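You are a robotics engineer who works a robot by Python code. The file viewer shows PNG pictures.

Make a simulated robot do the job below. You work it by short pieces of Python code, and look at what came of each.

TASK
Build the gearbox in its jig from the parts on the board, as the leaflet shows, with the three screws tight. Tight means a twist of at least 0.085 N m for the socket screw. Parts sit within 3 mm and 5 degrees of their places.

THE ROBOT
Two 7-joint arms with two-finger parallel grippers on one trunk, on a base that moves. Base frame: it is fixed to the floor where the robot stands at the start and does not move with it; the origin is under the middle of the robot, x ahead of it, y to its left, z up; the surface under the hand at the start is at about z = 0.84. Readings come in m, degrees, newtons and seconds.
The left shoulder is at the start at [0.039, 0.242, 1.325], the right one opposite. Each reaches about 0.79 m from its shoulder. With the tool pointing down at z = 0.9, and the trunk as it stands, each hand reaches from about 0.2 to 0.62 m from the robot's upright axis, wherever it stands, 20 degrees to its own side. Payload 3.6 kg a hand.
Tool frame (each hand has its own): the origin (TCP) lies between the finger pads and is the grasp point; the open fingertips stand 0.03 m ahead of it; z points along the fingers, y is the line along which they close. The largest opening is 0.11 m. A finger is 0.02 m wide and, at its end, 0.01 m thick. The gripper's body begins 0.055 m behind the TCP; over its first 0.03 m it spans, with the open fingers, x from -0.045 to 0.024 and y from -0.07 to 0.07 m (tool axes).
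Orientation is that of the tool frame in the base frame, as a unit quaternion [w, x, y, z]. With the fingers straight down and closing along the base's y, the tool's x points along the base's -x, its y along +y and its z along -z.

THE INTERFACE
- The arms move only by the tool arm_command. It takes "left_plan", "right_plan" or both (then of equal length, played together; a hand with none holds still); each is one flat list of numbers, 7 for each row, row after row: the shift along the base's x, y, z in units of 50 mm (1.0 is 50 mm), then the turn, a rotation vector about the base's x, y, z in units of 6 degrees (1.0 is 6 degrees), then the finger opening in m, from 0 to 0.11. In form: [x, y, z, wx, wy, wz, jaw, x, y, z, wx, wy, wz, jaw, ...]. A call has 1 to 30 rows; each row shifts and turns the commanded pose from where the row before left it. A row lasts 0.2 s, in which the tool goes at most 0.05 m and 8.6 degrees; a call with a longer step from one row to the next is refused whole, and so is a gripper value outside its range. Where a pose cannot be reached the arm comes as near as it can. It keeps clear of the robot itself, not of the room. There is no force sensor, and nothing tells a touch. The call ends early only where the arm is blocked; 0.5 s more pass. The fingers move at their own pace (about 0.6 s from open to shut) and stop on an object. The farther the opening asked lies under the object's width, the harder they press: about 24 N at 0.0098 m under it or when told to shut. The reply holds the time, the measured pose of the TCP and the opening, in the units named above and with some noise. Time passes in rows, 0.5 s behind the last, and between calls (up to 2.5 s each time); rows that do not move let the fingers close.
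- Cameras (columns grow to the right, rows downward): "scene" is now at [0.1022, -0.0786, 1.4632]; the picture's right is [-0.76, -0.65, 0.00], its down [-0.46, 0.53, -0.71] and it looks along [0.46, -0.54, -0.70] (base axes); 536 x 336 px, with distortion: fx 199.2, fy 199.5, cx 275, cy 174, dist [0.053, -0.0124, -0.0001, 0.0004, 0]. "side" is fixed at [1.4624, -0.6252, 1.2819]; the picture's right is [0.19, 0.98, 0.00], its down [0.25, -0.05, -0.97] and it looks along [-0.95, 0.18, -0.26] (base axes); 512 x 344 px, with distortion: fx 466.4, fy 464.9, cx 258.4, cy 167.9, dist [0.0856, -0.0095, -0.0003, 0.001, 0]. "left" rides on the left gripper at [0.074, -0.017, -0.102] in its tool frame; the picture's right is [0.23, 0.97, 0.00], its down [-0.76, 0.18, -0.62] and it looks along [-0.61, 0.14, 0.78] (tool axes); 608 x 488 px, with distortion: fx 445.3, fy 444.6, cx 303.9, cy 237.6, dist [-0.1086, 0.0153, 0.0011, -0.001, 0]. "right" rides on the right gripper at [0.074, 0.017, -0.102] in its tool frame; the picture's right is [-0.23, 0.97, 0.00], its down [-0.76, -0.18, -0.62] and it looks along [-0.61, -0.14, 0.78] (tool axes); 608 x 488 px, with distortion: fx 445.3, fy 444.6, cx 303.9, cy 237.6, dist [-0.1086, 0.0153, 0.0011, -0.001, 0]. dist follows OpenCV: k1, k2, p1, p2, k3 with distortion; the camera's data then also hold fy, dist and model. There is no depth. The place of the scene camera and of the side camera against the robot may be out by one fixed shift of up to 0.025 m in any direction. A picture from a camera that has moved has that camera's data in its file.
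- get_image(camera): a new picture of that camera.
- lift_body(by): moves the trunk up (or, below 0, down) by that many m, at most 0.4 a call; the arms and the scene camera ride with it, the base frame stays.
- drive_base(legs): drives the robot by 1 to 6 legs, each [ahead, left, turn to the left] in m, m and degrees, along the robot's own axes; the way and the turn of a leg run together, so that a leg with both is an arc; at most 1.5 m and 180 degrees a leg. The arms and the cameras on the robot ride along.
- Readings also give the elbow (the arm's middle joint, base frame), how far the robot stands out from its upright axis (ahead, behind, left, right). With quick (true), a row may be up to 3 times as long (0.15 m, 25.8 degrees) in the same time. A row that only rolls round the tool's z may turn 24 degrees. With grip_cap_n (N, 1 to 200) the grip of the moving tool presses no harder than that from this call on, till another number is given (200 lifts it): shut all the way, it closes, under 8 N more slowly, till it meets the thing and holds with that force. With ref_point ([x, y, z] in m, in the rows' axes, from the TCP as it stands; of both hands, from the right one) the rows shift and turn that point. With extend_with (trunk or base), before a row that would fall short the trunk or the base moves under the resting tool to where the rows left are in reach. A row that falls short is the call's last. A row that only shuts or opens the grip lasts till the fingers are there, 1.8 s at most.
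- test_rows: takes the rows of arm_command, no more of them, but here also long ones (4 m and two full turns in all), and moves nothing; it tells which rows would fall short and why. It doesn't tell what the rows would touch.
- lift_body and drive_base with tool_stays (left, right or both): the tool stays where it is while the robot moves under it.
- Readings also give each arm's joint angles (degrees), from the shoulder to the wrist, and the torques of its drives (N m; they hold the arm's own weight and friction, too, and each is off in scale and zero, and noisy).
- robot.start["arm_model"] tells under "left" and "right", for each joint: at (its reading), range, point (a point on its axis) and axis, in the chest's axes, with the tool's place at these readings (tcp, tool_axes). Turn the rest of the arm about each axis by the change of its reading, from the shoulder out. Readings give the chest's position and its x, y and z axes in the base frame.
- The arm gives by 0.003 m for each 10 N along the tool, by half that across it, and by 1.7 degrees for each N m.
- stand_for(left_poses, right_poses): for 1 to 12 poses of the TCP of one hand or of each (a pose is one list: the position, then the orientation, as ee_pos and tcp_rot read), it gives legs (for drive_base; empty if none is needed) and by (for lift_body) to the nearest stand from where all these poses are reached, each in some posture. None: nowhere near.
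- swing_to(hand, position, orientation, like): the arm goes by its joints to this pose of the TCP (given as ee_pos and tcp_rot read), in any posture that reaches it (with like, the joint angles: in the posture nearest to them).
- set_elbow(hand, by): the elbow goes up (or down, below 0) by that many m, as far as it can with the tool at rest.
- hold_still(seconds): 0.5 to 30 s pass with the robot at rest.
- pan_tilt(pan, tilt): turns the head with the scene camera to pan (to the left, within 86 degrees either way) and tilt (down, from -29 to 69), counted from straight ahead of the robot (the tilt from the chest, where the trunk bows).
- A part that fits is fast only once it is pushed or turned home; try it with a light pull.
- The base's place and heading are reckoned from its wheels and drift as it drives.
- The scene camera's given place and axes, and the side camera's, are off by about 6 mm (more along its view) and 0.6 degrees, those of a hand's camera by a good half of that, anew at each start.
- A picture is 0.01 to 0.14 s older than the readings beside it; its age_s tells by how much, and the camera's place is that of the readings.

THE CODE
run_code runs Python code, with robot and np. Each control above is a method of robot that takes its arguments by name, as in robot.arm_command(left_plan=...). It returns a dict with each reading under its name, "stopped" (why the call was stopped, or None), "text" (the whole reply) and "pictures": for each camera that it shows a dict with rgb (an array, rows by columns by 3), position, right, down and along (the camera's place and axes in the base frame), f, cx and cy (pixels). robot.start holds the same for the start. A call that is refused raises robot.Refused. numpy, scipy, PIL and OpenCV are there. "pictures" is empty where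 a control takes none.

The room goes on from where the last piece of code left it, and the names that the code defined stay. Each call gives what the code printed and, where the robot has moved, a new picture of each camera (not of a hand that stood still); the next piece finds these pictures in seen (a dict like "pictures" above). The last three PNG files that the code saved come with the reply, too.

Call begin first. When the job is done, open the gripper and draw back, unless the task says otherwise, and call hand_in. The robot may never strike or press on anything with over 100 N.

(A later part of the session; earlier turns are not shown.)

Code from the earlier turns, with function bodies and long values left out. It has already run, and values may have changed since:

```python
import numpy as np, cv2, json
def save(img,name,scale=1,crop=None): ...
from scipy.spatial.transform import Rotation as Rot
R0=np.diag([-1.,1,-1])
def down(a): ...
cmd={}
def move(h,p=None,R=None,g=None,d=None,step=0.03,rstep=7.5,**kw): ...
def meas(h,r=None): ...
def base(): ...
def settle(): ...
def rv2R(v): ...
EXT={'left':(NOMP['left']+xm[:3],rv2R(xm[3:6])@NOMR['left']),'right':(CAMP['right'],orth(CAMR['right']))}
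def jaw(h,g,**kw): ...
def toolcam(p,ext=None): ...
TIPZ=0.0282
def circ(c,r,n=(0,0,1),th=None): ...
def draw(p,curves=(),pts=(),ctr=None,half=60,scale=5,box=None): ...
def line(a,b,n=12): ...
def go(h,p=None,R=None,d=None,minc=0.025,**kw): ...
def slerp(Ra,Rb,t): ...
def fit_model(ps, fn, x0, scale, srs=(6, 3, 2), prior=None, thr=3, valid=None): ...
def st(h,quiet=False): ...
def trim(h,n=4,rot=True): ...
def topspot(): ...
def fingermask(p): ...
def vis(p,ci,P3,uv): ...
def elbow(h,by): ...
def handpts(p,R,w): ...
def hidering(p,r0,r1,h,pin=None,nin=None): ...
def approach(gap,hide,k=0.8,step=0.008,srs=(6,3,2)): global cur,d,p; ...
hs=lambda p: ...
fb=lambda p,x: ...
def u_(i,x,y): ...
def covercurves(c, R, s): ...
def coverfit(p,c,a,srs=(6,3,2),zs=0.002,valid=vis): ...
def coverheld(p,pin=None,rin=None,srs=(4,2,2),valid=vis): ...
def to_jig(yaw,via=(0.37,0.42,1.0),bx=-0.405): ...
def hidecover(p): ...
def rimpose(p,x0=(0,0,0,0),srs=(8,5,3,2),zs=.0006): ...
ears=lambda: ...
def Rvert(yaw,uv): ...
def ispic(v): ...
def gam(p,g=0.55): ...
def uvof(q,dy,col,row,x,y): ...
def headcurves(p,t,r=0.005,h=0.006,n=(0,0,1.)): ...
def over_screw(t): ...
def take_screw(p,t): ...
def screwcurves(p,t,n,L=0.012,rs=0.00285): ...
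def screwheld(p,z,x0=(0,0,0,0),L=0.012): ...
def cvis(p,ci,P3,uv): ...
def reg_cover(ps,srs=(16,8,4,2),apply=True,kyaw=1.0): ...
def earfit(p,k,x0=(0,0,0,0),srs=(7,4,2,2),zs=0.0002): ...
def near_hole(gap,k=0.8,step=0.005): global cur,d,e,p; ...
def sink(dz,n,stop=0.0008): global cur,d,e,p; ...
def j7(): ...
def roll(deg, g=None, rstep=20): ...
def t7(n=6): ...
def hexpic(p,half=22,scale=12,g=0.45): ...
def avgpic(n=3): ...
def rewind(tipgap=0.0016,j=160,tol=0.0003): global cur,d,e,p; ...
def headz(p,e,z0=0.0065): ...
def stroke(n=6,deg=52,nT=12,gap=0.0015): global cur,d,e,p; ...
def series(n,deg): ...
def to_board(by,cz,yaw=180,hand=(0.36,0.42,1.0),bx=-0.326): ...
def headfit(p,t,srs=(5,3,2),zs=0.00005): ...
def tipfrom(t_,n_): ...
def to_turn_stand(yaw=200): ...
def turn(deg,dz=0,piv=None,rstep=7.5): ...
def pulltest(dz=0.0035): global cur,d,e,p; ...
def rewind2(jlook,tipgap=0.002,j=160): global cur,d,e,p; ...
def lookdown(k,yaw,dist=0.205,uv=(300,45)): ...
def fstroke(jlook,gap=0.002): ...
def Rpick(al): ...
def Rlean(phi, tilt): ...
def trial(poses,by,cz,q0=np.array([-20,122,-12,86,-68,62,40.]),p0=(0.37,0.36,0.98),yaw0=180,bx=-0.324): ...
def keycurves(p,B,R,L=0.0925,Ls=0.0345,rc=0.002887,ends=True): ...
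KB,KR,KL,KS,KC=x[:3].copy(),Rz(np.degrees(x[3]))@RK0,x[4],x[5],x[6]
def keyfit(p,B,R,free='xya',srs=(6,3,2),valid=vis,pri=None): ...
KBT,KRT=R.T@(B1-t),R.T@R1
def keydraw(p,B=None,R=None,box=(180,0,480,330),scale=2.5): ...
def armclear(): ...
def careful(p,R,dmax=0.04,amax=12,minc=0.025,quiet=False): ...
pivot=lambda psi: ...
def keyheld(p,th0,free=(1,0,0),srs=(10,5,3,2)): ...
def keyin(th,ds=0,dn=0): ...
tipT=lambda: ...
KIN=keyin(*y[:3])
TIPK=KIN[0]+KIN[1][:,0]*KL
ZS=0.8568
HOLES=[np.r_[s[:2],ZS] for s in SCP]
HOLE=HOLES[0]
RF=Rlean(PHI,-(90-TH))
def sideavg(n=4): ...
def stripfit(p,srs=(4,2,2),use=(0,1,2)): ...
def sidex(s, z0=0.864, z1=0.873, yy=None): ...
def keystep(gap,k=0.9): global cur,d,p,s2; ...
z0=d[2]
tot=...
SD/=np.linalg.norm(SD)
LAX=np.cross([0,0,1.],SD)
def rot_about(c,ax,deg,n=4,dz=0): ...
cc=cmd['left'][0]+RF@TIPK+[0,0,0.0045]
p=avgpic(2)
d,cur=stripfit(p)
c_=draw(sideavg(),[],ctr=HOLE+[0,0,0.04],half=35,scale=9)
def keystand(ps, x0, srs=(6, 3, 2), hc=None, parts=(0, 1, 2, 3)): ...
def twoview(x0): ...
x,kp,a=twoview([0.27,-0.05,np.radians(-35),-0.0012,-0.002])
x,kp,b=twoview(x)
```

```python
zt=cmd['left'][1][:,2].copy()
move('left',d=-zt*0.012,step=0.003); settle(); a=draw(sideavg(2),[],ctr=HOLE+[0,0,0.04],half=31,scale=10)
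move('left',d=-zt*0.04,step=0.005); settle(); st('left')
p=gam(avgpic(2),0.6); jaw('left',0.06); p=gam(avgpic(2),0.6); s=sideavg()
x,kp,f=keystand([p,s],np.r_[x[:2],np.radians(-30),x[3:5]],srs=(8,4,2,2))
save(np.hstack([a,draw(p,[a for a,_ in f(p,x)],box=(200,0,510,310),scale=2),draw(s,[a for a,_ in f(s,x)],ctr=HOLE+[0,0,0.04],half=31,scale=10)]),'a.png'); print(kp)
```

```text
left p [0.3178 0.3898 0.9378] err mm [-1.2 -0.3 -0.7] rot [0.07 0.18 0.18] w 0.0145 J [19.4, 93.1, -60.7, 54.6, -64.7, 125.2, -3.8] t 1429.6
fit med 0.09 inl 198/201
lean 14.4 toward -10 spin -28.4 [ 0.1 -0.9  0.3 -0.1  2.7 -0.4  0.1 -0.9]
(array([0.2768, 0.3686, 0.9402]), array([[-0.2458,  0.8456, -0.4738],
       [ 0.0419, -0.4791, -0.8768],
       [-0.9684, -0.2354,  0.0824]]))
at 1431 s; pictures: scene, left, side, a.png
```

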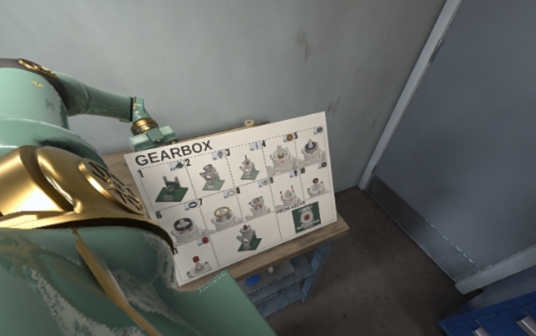

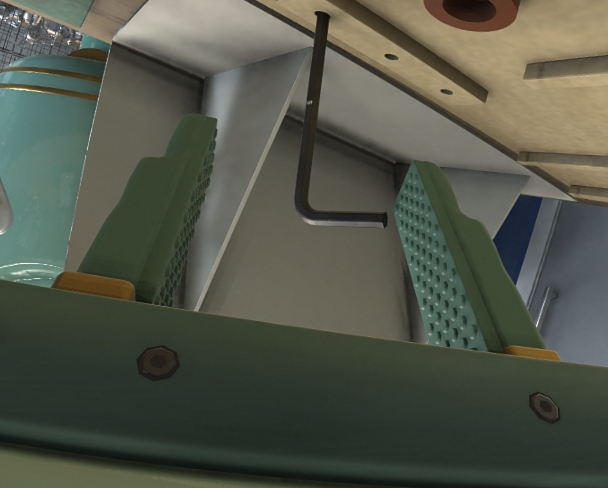

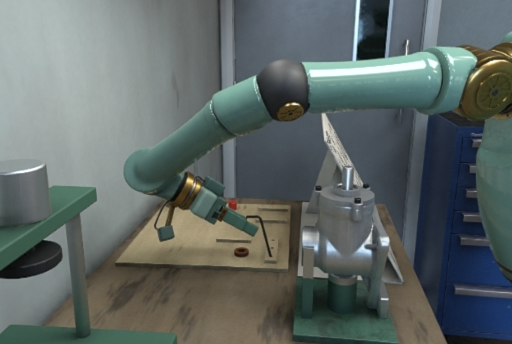

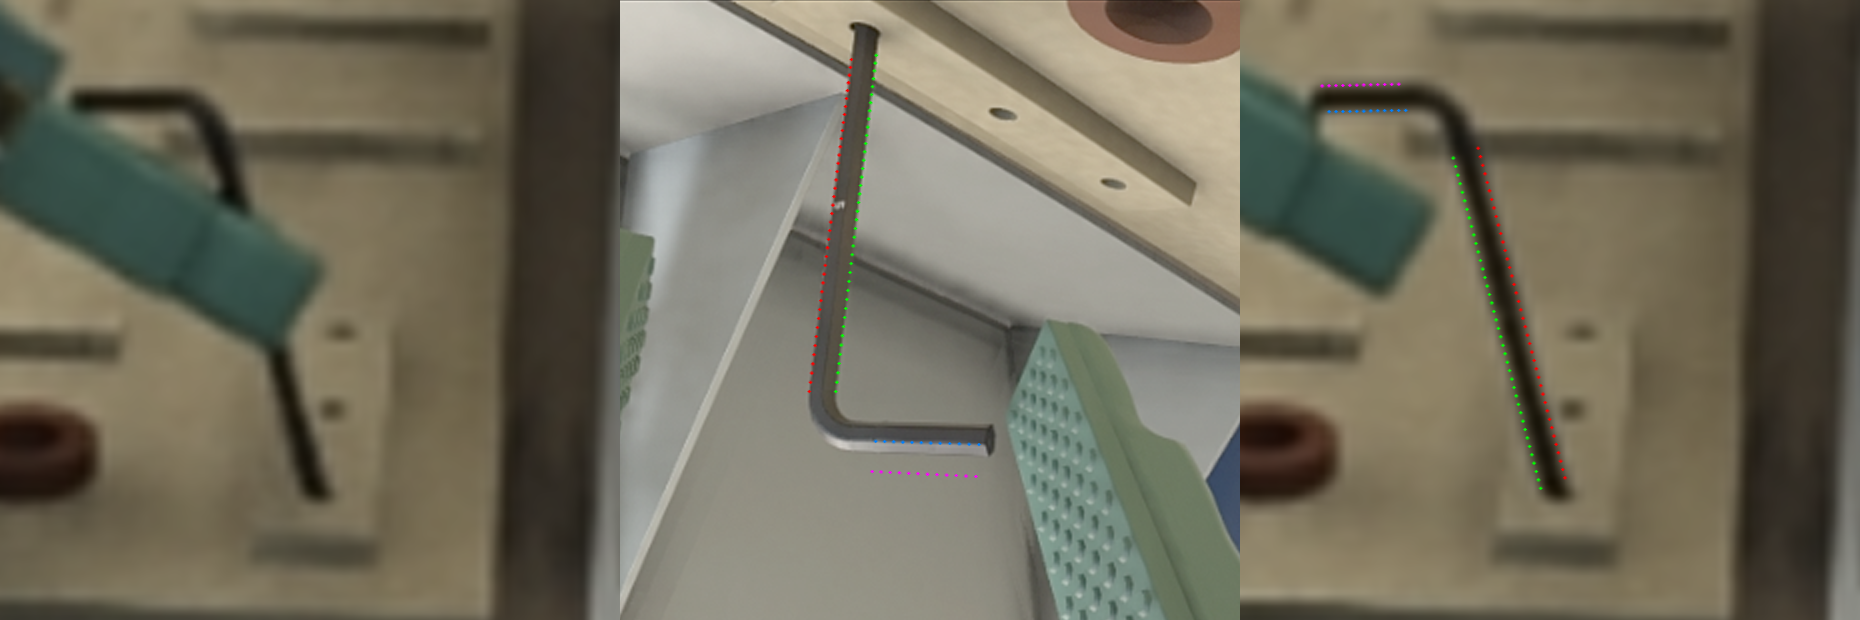

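```python
move('left',d=-zt*0.012,step=0.004); jaw('left',0.11); st('left'); print(armclear())
R=cmd['left'][1]; tipc=cmd['left'][0]+R[:,2]*TIPZ
Rm=slerp(R,down(200),0.45); careful(tipc+[0,0,0.05]-Rm[:,2]*TIPZ,Rm,dmax=0.025,amax=9)
up=-kp[1][:,0]; v=kp[1][:,1]
def Rkey(kp): z=kp[1][:,0]; x=kp[1][:,1]; return np.stack([x,np.cross(z,x),z],1)
RG_=Rkey(kp); pp=kp[0]+up*(0.03+TIPZ)
careful([0.315,0.375,1.015],down(190),quiet=True); careful(pp,RG_,quiet=True); settle(); st('left'); pa=gam(avgpic(2),0.6); s=sideavg()
x,kp,f=keystand([pa,s],x,srs=(12,6,3,2))
save(np.hstack([draw(pa,[a for a,_ in f(pa,x)],box=(200,0,510,310),scale=2),draw(s,[a for a,_ in f(s,x)],ctr=HOLE+[0,0,0.04],half=31,scale=10)]),'a.png'); print(kp)
```

```text
left p [0.3274 0.393  0.9457] err mm [-0.9 -0.6  0.4] rot [0.21 0.23 0.1 ] w 0.1097 J [20.0, 92.0, -59.0, 50.8, -69.8, 130.5, -6.7] t 1432.4
0.03217273981205404
   [ 20 102 -62  64 -59 113   4] elbow [0.22 0.51 1.24] clear 0.068
   [ 23 110 -63  75 -56 101  12] elbow [0.21 0.53 1.29] clear 0.081
   [ 26 117 -63  85 -57  91  20] elbow [0.19 0.54 1.32] clear 0.080
   [ 24 130 -58 112 -72  56  47] elbow [0.16 0.54 1.38] clear 0.086
   [ 25 122 -56 105 -72  74  -1] elbow [0.18 0.54 1.35] clear 0.076
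left p [0.2884 0.3651 0.994 ] err mm [-2.7 -1.  -2.6] rot [-0.12  0.05  0.03] w 0.1097 J [25.1, 121.9, -55.9, 105.3, -72.3, 73.8, -1.0] t 1441.5
fit med 0.14 inl 176/198
lean 14.1 toward -8 spin -29.4 [ 0.2 -2.9  4.1 -0.2  0.5 -0.2  0.1 -1.9]
(array([0.2766, 0.3672, 0.9403]), array([[-0.2409,  0.8386, -0.4885],
       [ 0.0346, -0.4956, -0.8679],
       [-0.9699, -0.226 ,  0.0904]]))
at 1442 s; pictures: scene, left, side, a.png
```

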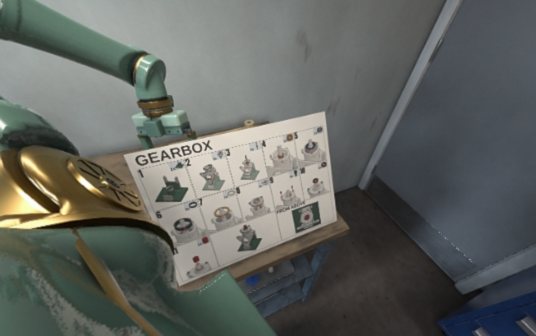

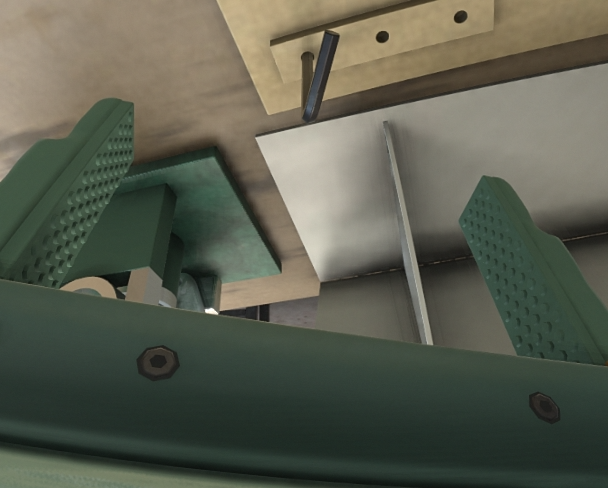

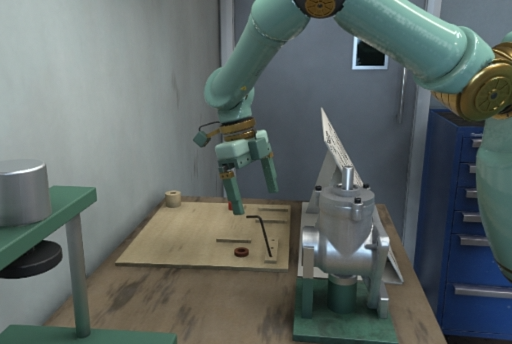

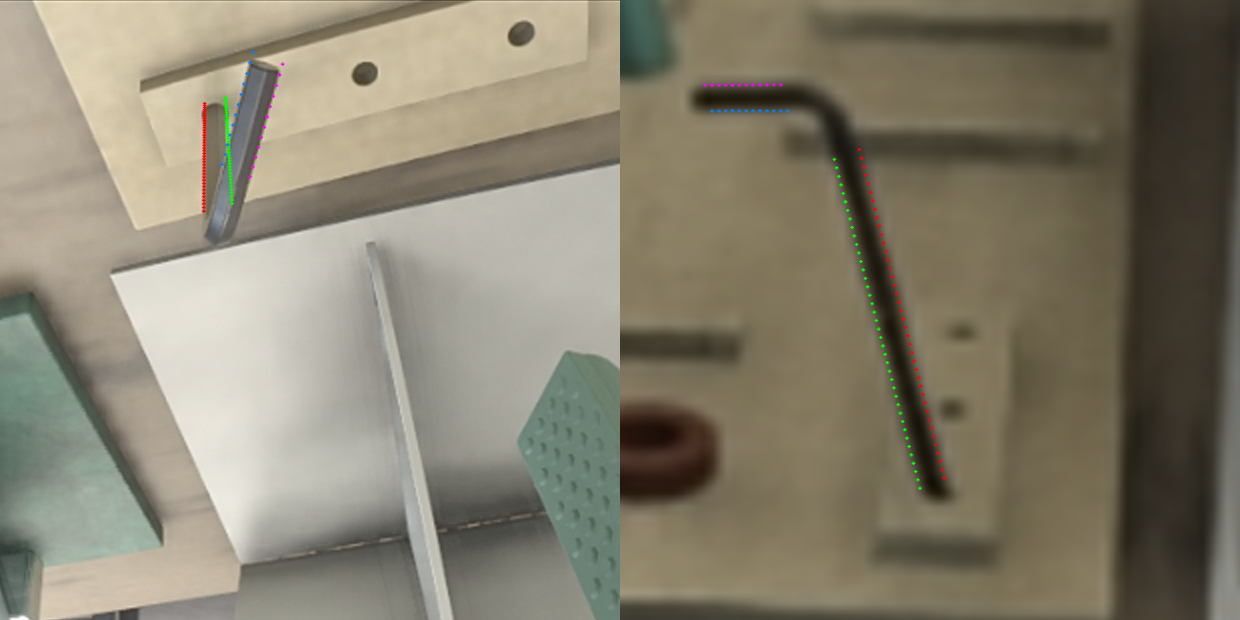

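```python
import inspect
p=avgpic(3); s=sideavg(4)
from PIL import Image
cs=[a for a,_ in keycurves(p,kp[0],kp[1],KL,KS,KC)]
A=draw(gam(p,0.7),cs,box=(0,0,608,488),scale=2)
cs=[a for a,_ in keycurves(s,kp[0],kp[1],KL,KS,KC)]
Bq=draw(s,cs,ctr=kp[0]-[0,0,0.03],half=61,scale=8)
Image.fromarray(A).save('a.png');Image.fromarray(Bq).save('b.png')
print(kp,x,EXT['left'])
```

```text
(array([0.2766, 0.3672, 0.9403]), array([[-0.2409,  0.8386, -0.4885],
       [ 0.0346, -0.4956, -0.8679],
       [-0.9699, -0.226 ,  0.0904]])) [ 0.2484 -0.0357 -0.5127  0.0002 -0.0029  0.0041 -0.0002  0.0005 -0.0002  0.0001 -0.0019] (array([ 0.0684, -0.019 , -0.096 ]), array([[ 0.2273, -0.7591, -0.6101],
       [ 0.9738,  0.1741,  0.1462],
       [-0.0048, -0.6273,  0.7788]]))
at 1442 s; pictures: a.png, b.png
```

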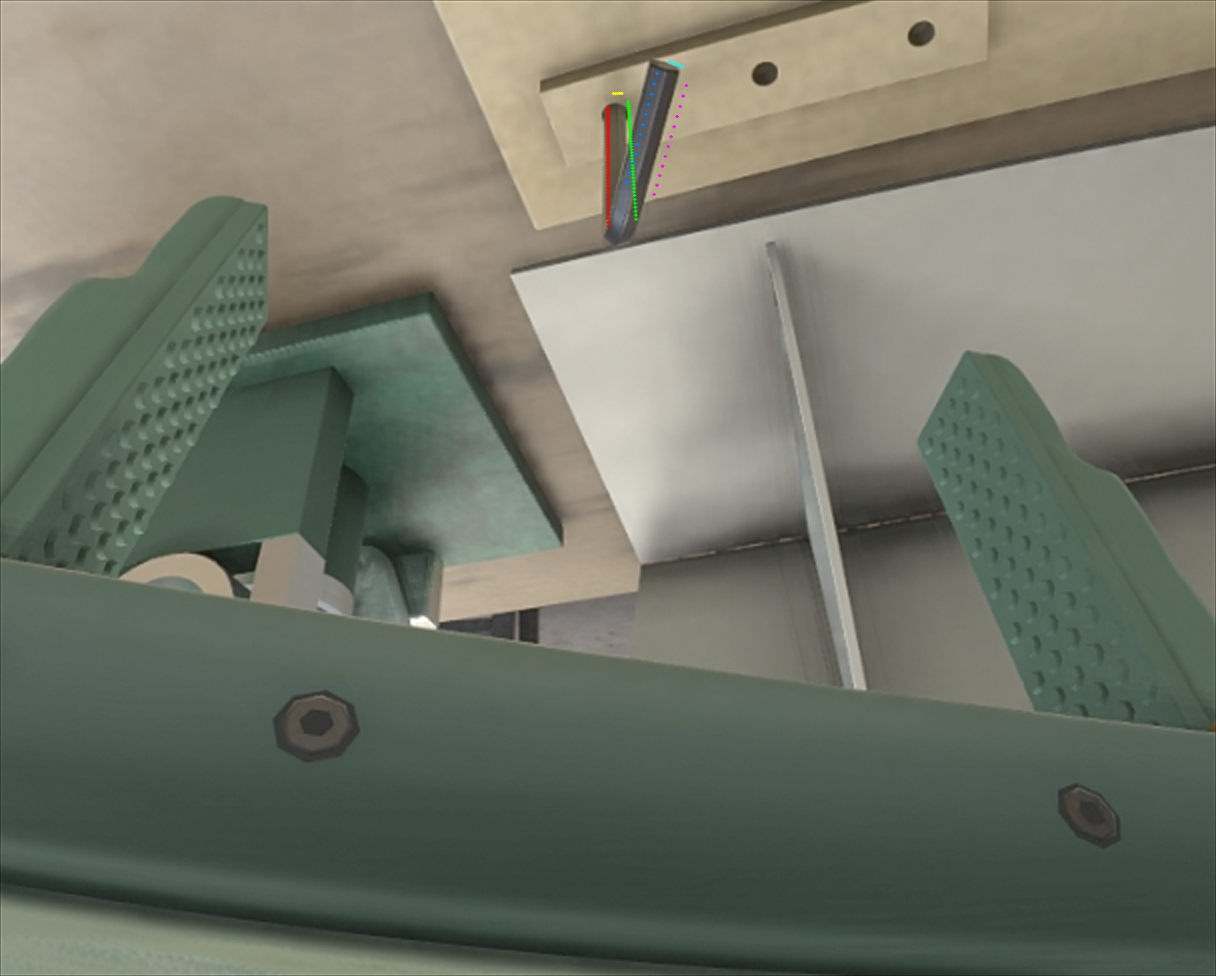

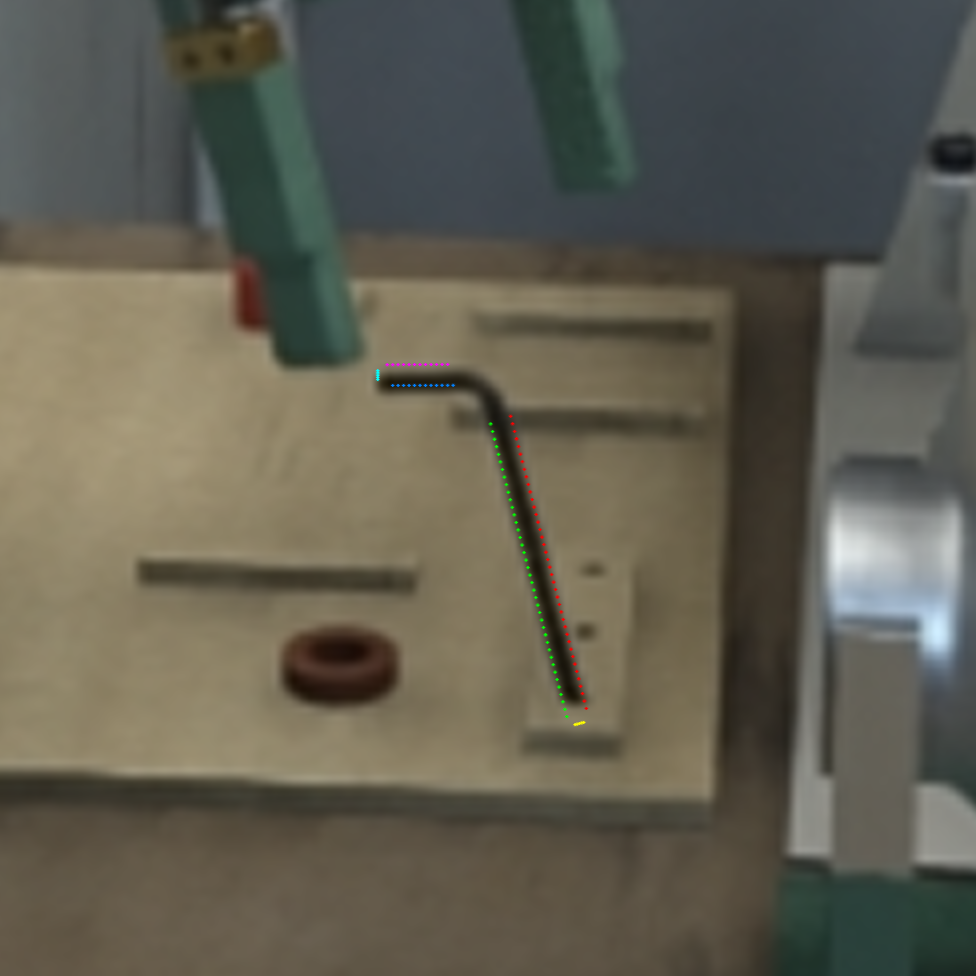

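```python
print(HOLES,ZS)
def keystand2(ps,x0,srs=(6,3,2)):
    # x: lean x, lean y, spin, shift of the hole xyz (strip moves with it), play in the hole xy, length
    def pose(x):
        up=np.array([x[0],x[1],1.]); up/=np.linalg.norm(up); v=np.array([np.cos(x[2]),np.sin(x[2]),0]); v-=up*(v@up); v/=np.linalg.norm(v)
        c=HOLES[0]+x[3:6]+[x[6],x[7],-0.0033]; return c+up*(KL-0.0031+x[8]),np.stack([-up,v,np.cross(-up,v)],1)
    def f(q,x):
        B_,R_=pose(x); k=[i for i,v in enumerate(ps) if v is q][0]; o=x[9+3*k:12+3*k]; cs=keycurves(q,B_+o,R_,KL-0.008,KS,KC,ends=True); cs=[cs[i] for i in (0,1,2,3,5)]
        if q['h']=='left': cs+=[(circ(HOLES[j]+x[3:6]+o,0.0034),1) for j in (1,2)]
        return cs
    def val(q,ci,P3,uv):
        return vis(q,ci,P3,uv) if q['h']=='left' else np.ones(len(uv),bool)
    n=len(ps); pr=[.3,.3,.6,.004,.004,.001,.0005,.0005,.001]
    for q in ps: pr+=[.0004 if q['h']=='left' else .002]*3
    x=fit_model(ps,f,np.r_[x0[:9],np.zeros(3*n)],[.02]*3+[.001]*(6+3*n),srs=srs,prior=pr,valid=val)
    print('lean %.1f toward %.0f spin %.1f'%(np.degrees(np.arctan(np.hypot(*x[:2]))),np.degrees(np.arctan2(x[1],x[0])),np.degrees(x[2])),np.round(x[3:]*1000,1)); return x,pose(x),f
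q=gam(p,0.7); q['fm']=fingermask(p)
x2,kp2,f2=keystand2([q,s],np.r_[x[:3],-0.001,-0.002,0,0,0,0],srs=(8,5,3,2))
t,R=p['tool']; print('bend in tool',np.round(R.T@(kp2[0]-t)*1000,1),'axes',np.round(R.T@kp2[1],3))
A=draw(q,[a for a,_ in f2(q,x2)],box=(250,0,490,140),scale=6)
Bq=draw(s,[a for a,_ in f2(s,x2)],ctr=kp[0]-[0,0,0.04],half=35,scale=12)
Image.fromarray(A).save('a.png');Image.fromarray(Bq).save('b.png')
```

```text
[array([0.2548, 0.3732, 0.8568]), array([0.255 , 0.333 , 0.8568]), array([0.2552, 0.2928, 0.8568])] 0.8568
fit med 0.16 inl 338/359
lean 14.1 toward -7 spin -28.5 [-0.3 -1.6 -1.3  0.4 -0.5  0.3  0.   0.  -0.1 -0.2 -0.7 -0.8]
bend in tool [ 1.6 -1.1 56.8] axes [[ 0.009  1.    -0.005]
 [ 0.005  0.005  1.   ]
 [ 1.    -0.009 -0.005]]
at 1442 s; pictures: a.png, b.png
```

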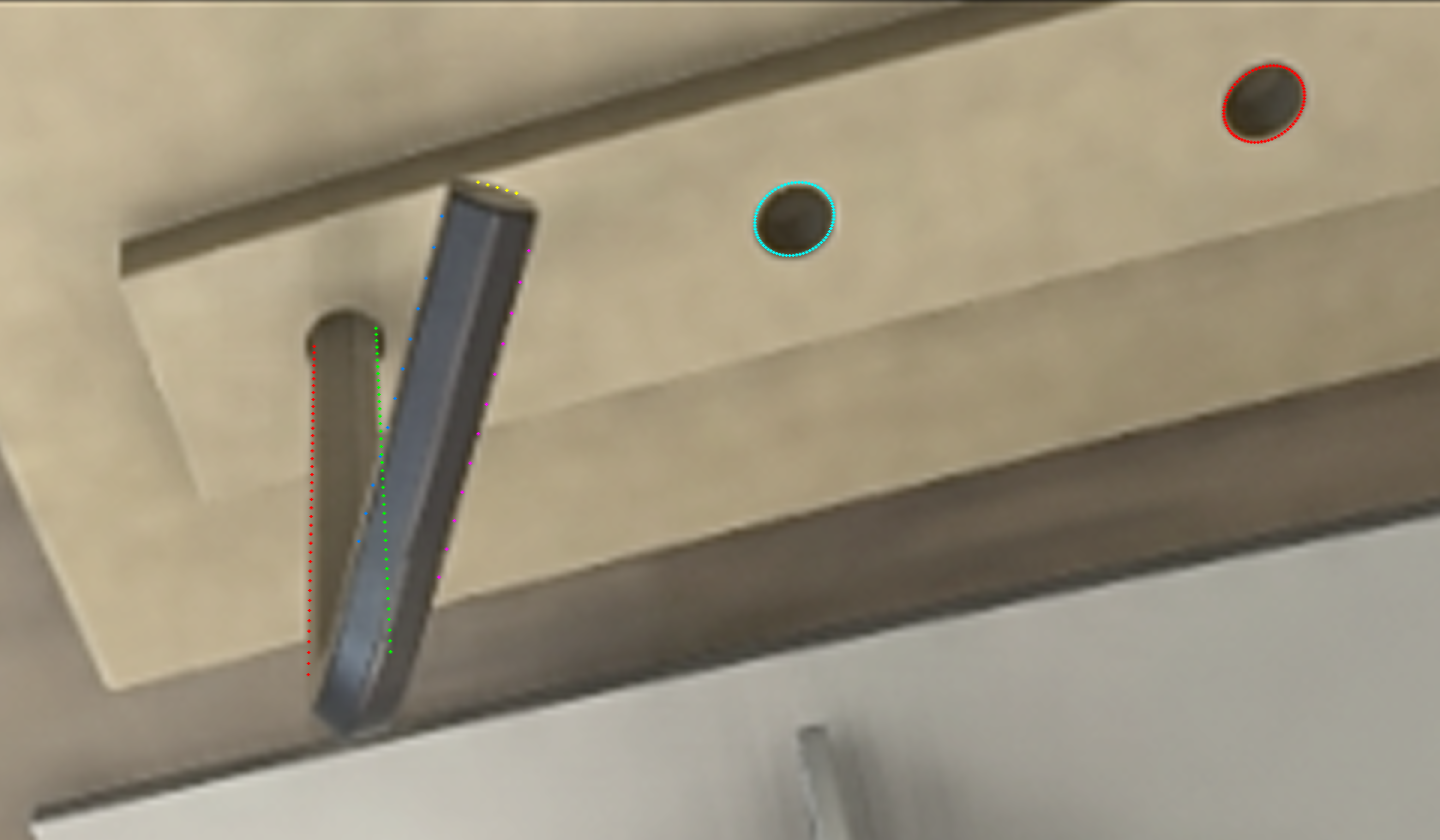

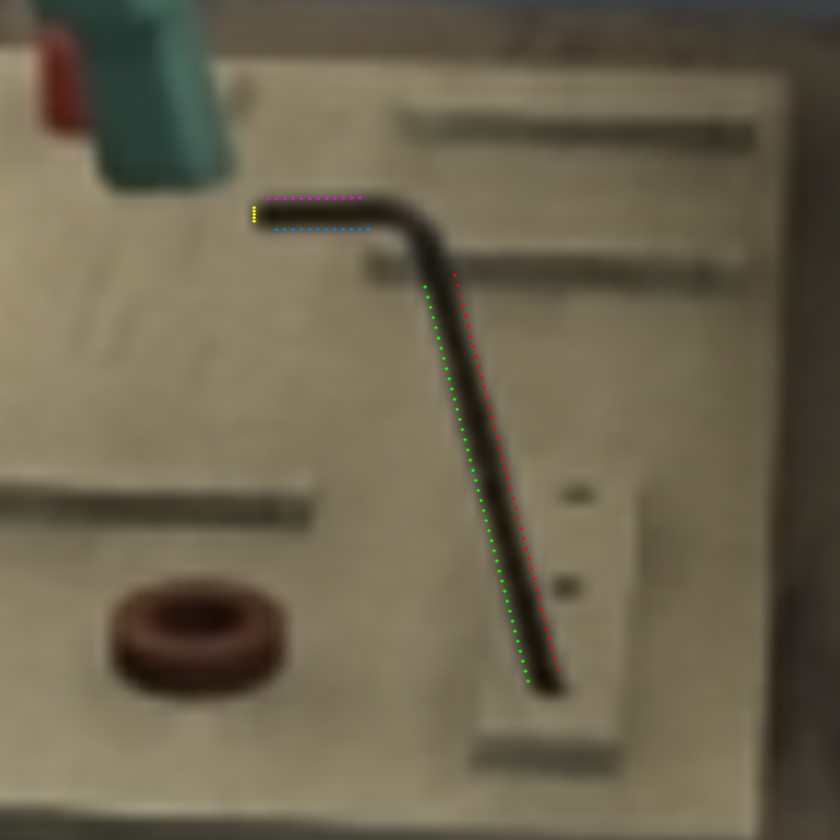

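```python
kp=kp2; settle(); st('left'); trim('left',1,rot=False)
jaw('left',0.04)
RG_=Rkey(kp); 
def kgoal(zb): return kp[0]-RG_[:,2]*zb
go('left',kgoal(0.02),RG_,step=0.012); settle(); st('left')
p=avgpic(3); s=sideavg(3); q=gam(p,0.7); q['fm']=fingermask(p)
x2,kp2,f2=keystand2([q],x2,srs=(6,3,2))
t,R=p['tool']; o=x2[9:12]; print('bend in tool',np.round(R.T@(kp2[0]+o-t)*1000,1),'tip',np.round(R.T@(kp2[0]+o+kp2[1][:,0]*KL-t)*1000,1))
A=draw(q,[a for a,_ in f2(q,x2)],box=(150,0,550,340),scale=3)
Image.fromarray(A).save('a.png')
```

```text
left p [0.2884 0.3651 0.994 ] err mm [-2.7 -1.  -2.6] rot [-0.12  0.05  0.03] w 0.1097 J [25.1, 121.9, -55.9, 105.3, -72.3, 73.8, -0.9] t 1442.0
trim [-2.7 -1.  -2.6] [-0.  0.  0.] 1
left p [0.2812 0.3672 0.9613] err mm [-0.1 -0.5  2.5] rot [0.03 0.06 0.3 ] w 0.0397 J [25.0, 118.9, -59.5, 106.6, -73.0, 67.2, 2.5] t 1444.6
fit med 0.30 inl 244/258
lean 14.4 toward -9 spin -28.4 [ 0.1 -2.4 -0.5 -0.9  0.1 -1.2  0.  -0.   0.1]
bend in tool [ 0.8  1.1 23.1] tip [  0.1   0.6 115.8]
at 1445 s; pictures: scene, left, side, a.png
```

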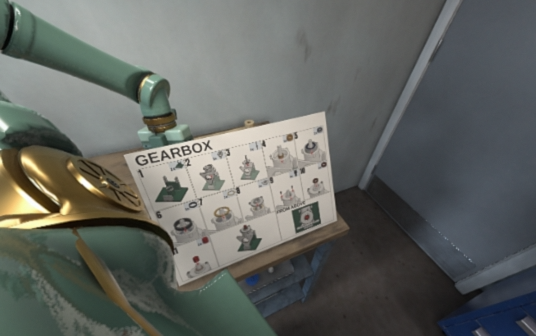

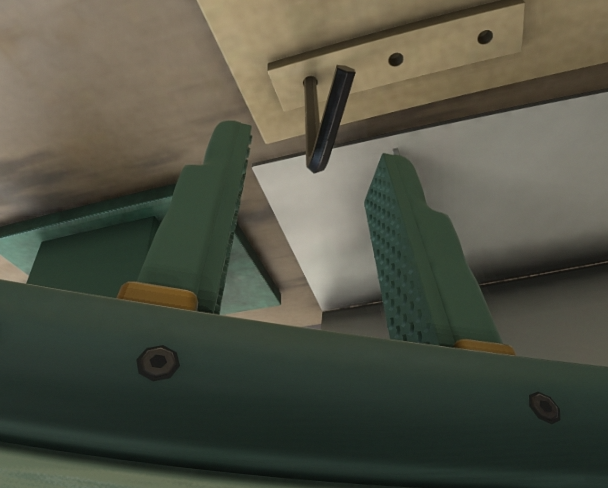

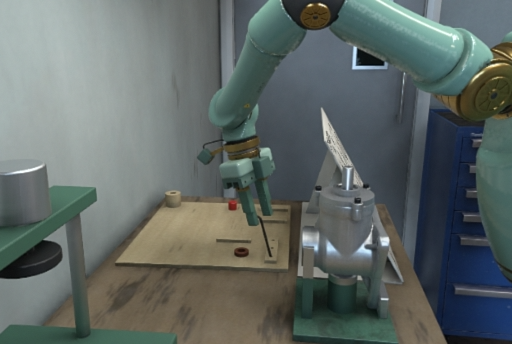

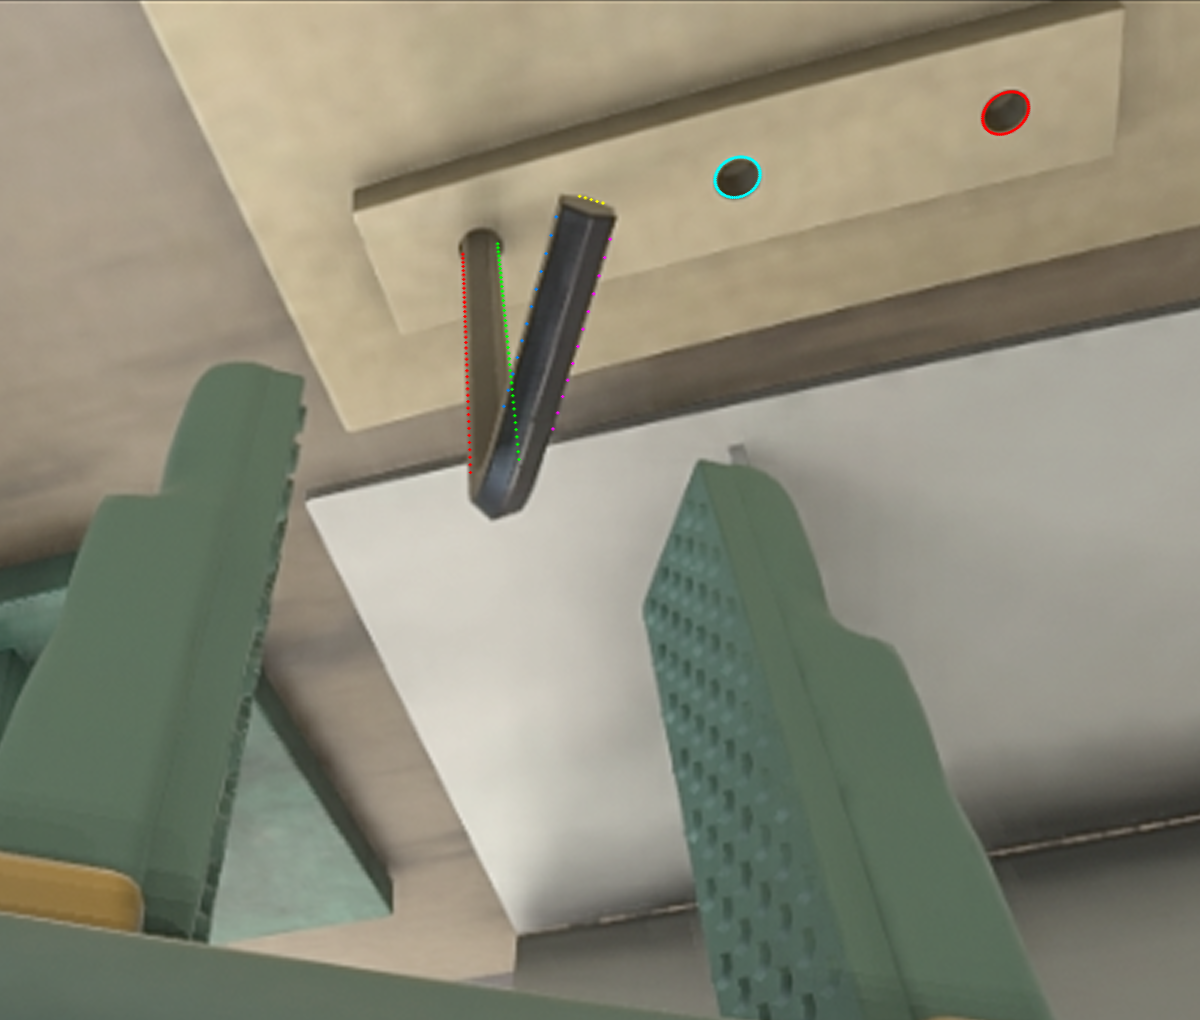

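```python
go('left',d=RG_@np.array([0.0003,0.0007,0.037]),step=0.01); settle(); st('left')
def lookkey():
    global p,q,x2,kp2,f2
    p=avgpic(3); q=gam(p,0.7); q['fm']=fingermask(p)
    x2,kp2,f2=keystand2([q],x2,srs=(6,3,2))
    t,R=p['tool']; o=x2[9:12]; print('bend in tool',np.round(R.T@(kp2[0]+o-t)*1000,1),'tip',np.round(R.T@(kp2[0]+o+kp2[1][:,0]*KL-t)*1000,1),'short',np.round(R.T@kp2[1][:,1],3))
    A=draw(q,[a for a,_ in f2(q,x2)],box=(150,0,550,340),scale=3)
    Image.fromarray(A).save('a.png')
lookkey()
```

```text
left p [0.2717 0.3691 0.9261] err mm [-0.6  0.9  3.2] rot [0.03 0.06 0.3 ] w 0.0397 J [23.6, 115.0, -61.8, 107.0, -74.7, 61.5, 6.4] t 1446.3
fit med 0.25 inl 243/251
lean 15.0 toward -8 spin -28.4 [-0.7 -1.9  0.5 -1.2  0.   0.6 -0.   0.   0.1]
bend in tool [  0.6   0.6 -16. ] tip [-0.9  0.7 76.6] short [1.    0.002 0.016]
at 1446 s; pictures: scene, left, side, a.png
```

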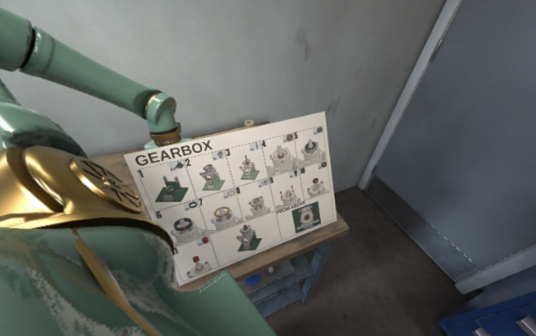

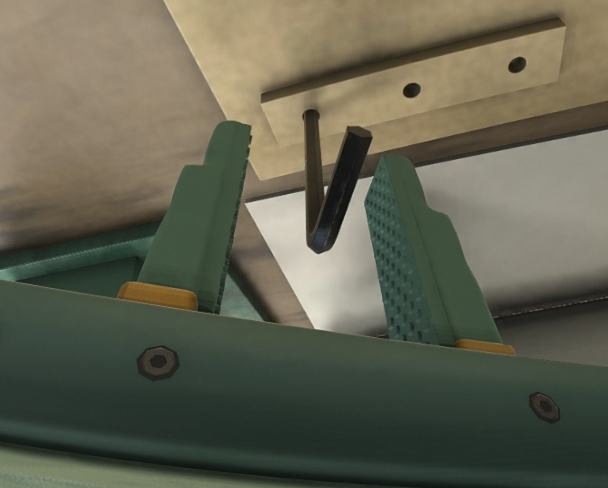

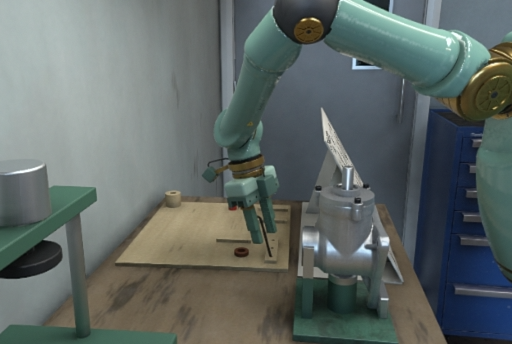

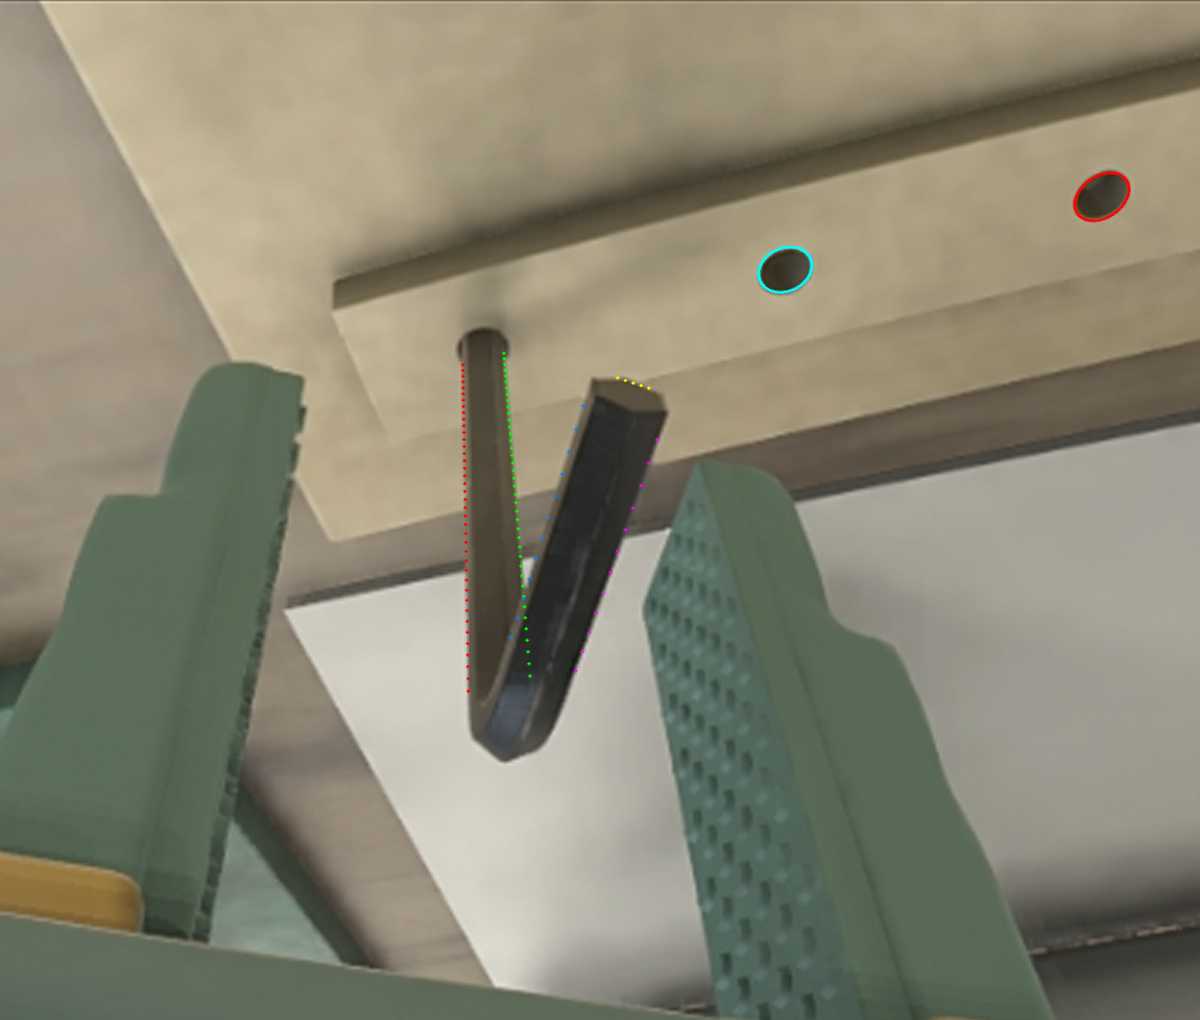

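```python
jaw('left',0.010); settle(); jaw('left',0.0); settle(); st('left')
KSTAND=(cmd['left'][0].copy(),cmd['left'][1].copy()); KSTANDm=meas('left'); KSTANDb=base()
p=avgpic(3)
def keyin(p,Bt=None,Rt=None,srs=(5,3,2),show=True):
    # the key in the tool's frame: it lies in the pads' plane; free: x, z, tilt about y (and a little y)
    c=toolcam(gam(p,0.7)); c['fm']=fingermask(p)
    Bt=KBT if Bt is None else Bt; Rt=KRT if Rt is None else Rt
    def f(q,y):
        B_=Bt+y[:3]; R_=rv2R(y[3:])@Rt; cs=keycurves(q,B_,R_,KL,KS,KC); u,v,w=R_.T
        hexa=[B_+v*KS+KC*(np.cos(t)*u+np.sin(t)*w) for t in np.radians(np.arange(0,361,60))]
        return cs[:5]+[(line(hexa[i]*0.8+hexa[i+1]*0.2,hexa[i]*0.2+hexa[i+1]*0.8,4),0) for i in range(6)]
    def val(q,ci,P3,uv):
        if ci in(0,1,4): return vis(q,ci,P3,uv)&(P3[:,2]>0.045)
        return P3[:,0]>0.014
    y=fit_model([c],f,np.zeros(6),[.001]*3+[.02]*3,srs=srs,prior=[.002,.0005,.002,.01,.05,.02],valid=val)
    B_=Bt+y[:3]; R_=rv2R(y[3:])@Rt; print('bend',np.round(B_*1000,2),'tip',np.round((B_+R_[:,0]*KL)*1000,2),'rot',np.round(np.degrees(Rot.from_matrix(R_@np.array([[0,0,1],[1,0,0],[0,1,0.]])).as_rotvec()),2))
    return B_,R_,draw(c,[a for a,_ in f(c,y)],box=(250,60,430,230),scale=6)
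KBT=np.array([0.0005,0,-0.016]); KRT=np.array([[0,1,0],[0,0,1],[1,0,0.]])
b_,r_,A=keyin(p); Image.fromarray(A).save('a.png')
```

```text
left p [0.2718 0.3681 0.9238] err mm [-0.5 -0.1  0.9] rot [0.05 0.22 0.3 ] w 0.0047 J [23.5, 114.9, -61.6, 106.8, -74.8, 61.6, 6.4] t 1448.4
fit med 0.24 inl 51/72
bend [  0.27  -0.48 -16.59] tip [-1.29  0.27 76.01] rot [-0.47 -0.97  0.53]
at 1448 s; pictures: scene, left, side, a.png
```

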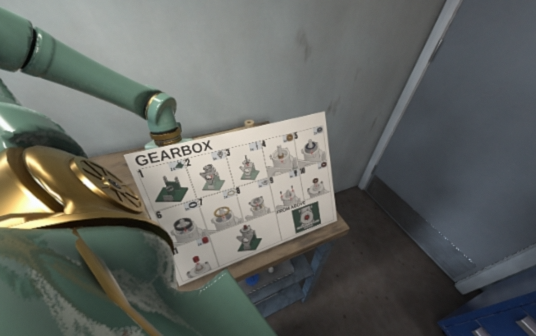

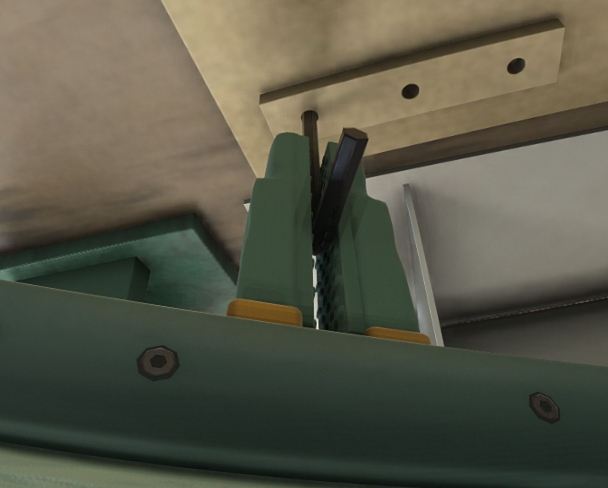

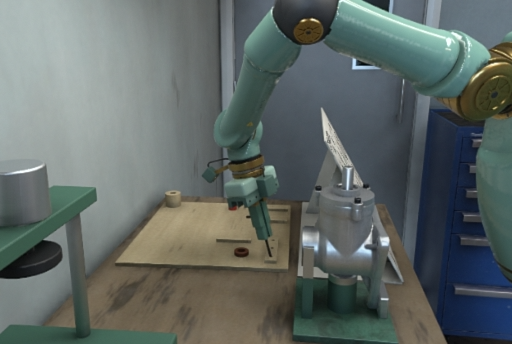

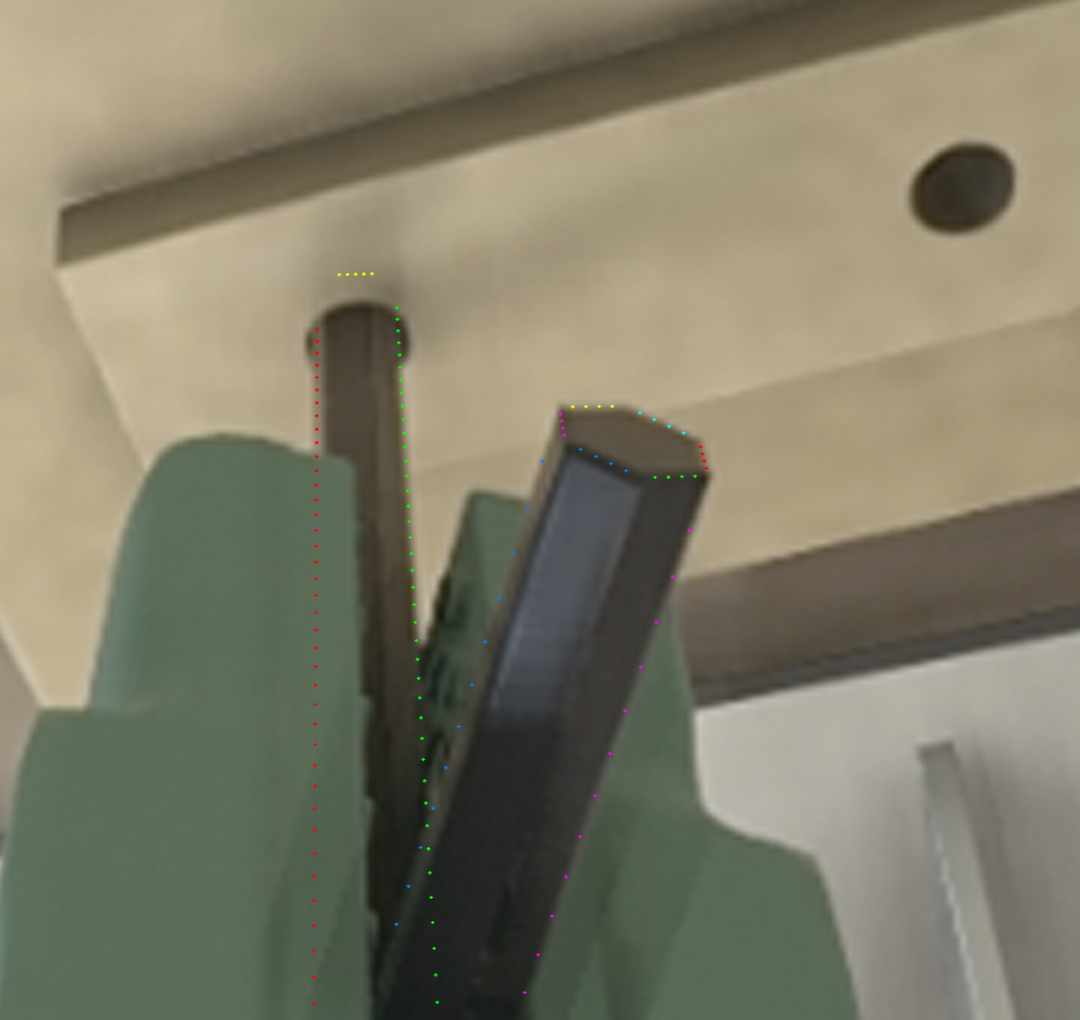

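```python
go('left',d=-RG_[:,2]*0.012,step=0.003); settle(); st('left')
p1=avgpic(2); b1,r1,A=keyin(p1,b_,r_)
go('left',d=[0.005,0,0.03],step=0.012)
Rk=cmd['left'][1]; yaw_now=np.degrees(np.arctan2(Rk[1,0],Rk[0,0]))+180; print('yaw',yaw_now%360, R0)
go('left',[0.30,0.39,0.975],down(yaw_now)); settle(); st('left')
p=avgpic(3); b_,r_,B2=keyin(p,b1,r1); Image.fromarray(np.hstack([A[:800,:900],B2[:800,:900]])).save('a.png')
```

```text
left p [0.2761 0.3684 0.937 ] err mm [0.9 0.6 2.5] rot [0.03 0.06 0.3 ] w 0.0047 J [23.8, 116.2, -60.7, 106.9, -74.2, 63.4, 5.3] t 1450.1
fit med 0.19 inl 66/72
bend [  0.07  -0.26 -15.72] tip [-0.75 -0.07 76.89] rot [-0.12 -0.51  0.35]
yaw 150.2550450911261 [[-1.  0.  0.]
 [ 0.  1.  0.]
 [ 0.  0. -1.]]
left p [0.299  0.3894 0.9776] err mm [-1.  -0.6  2.6] rot [0.09 0.07 0.03] w 0.0047 J [27.6, 127.3, -64.9, 114.5, -78.2, 51.4, 12.1] t 1452.4
fit med 0.23 inl 68/72
bend [ -2.33   1.27 -10.24] tip [-3.19  0.4  82.37] rot [ 0.54 -0.54  0.2 ]
at 1452 s; pictures: scene, left, side, a.png
```

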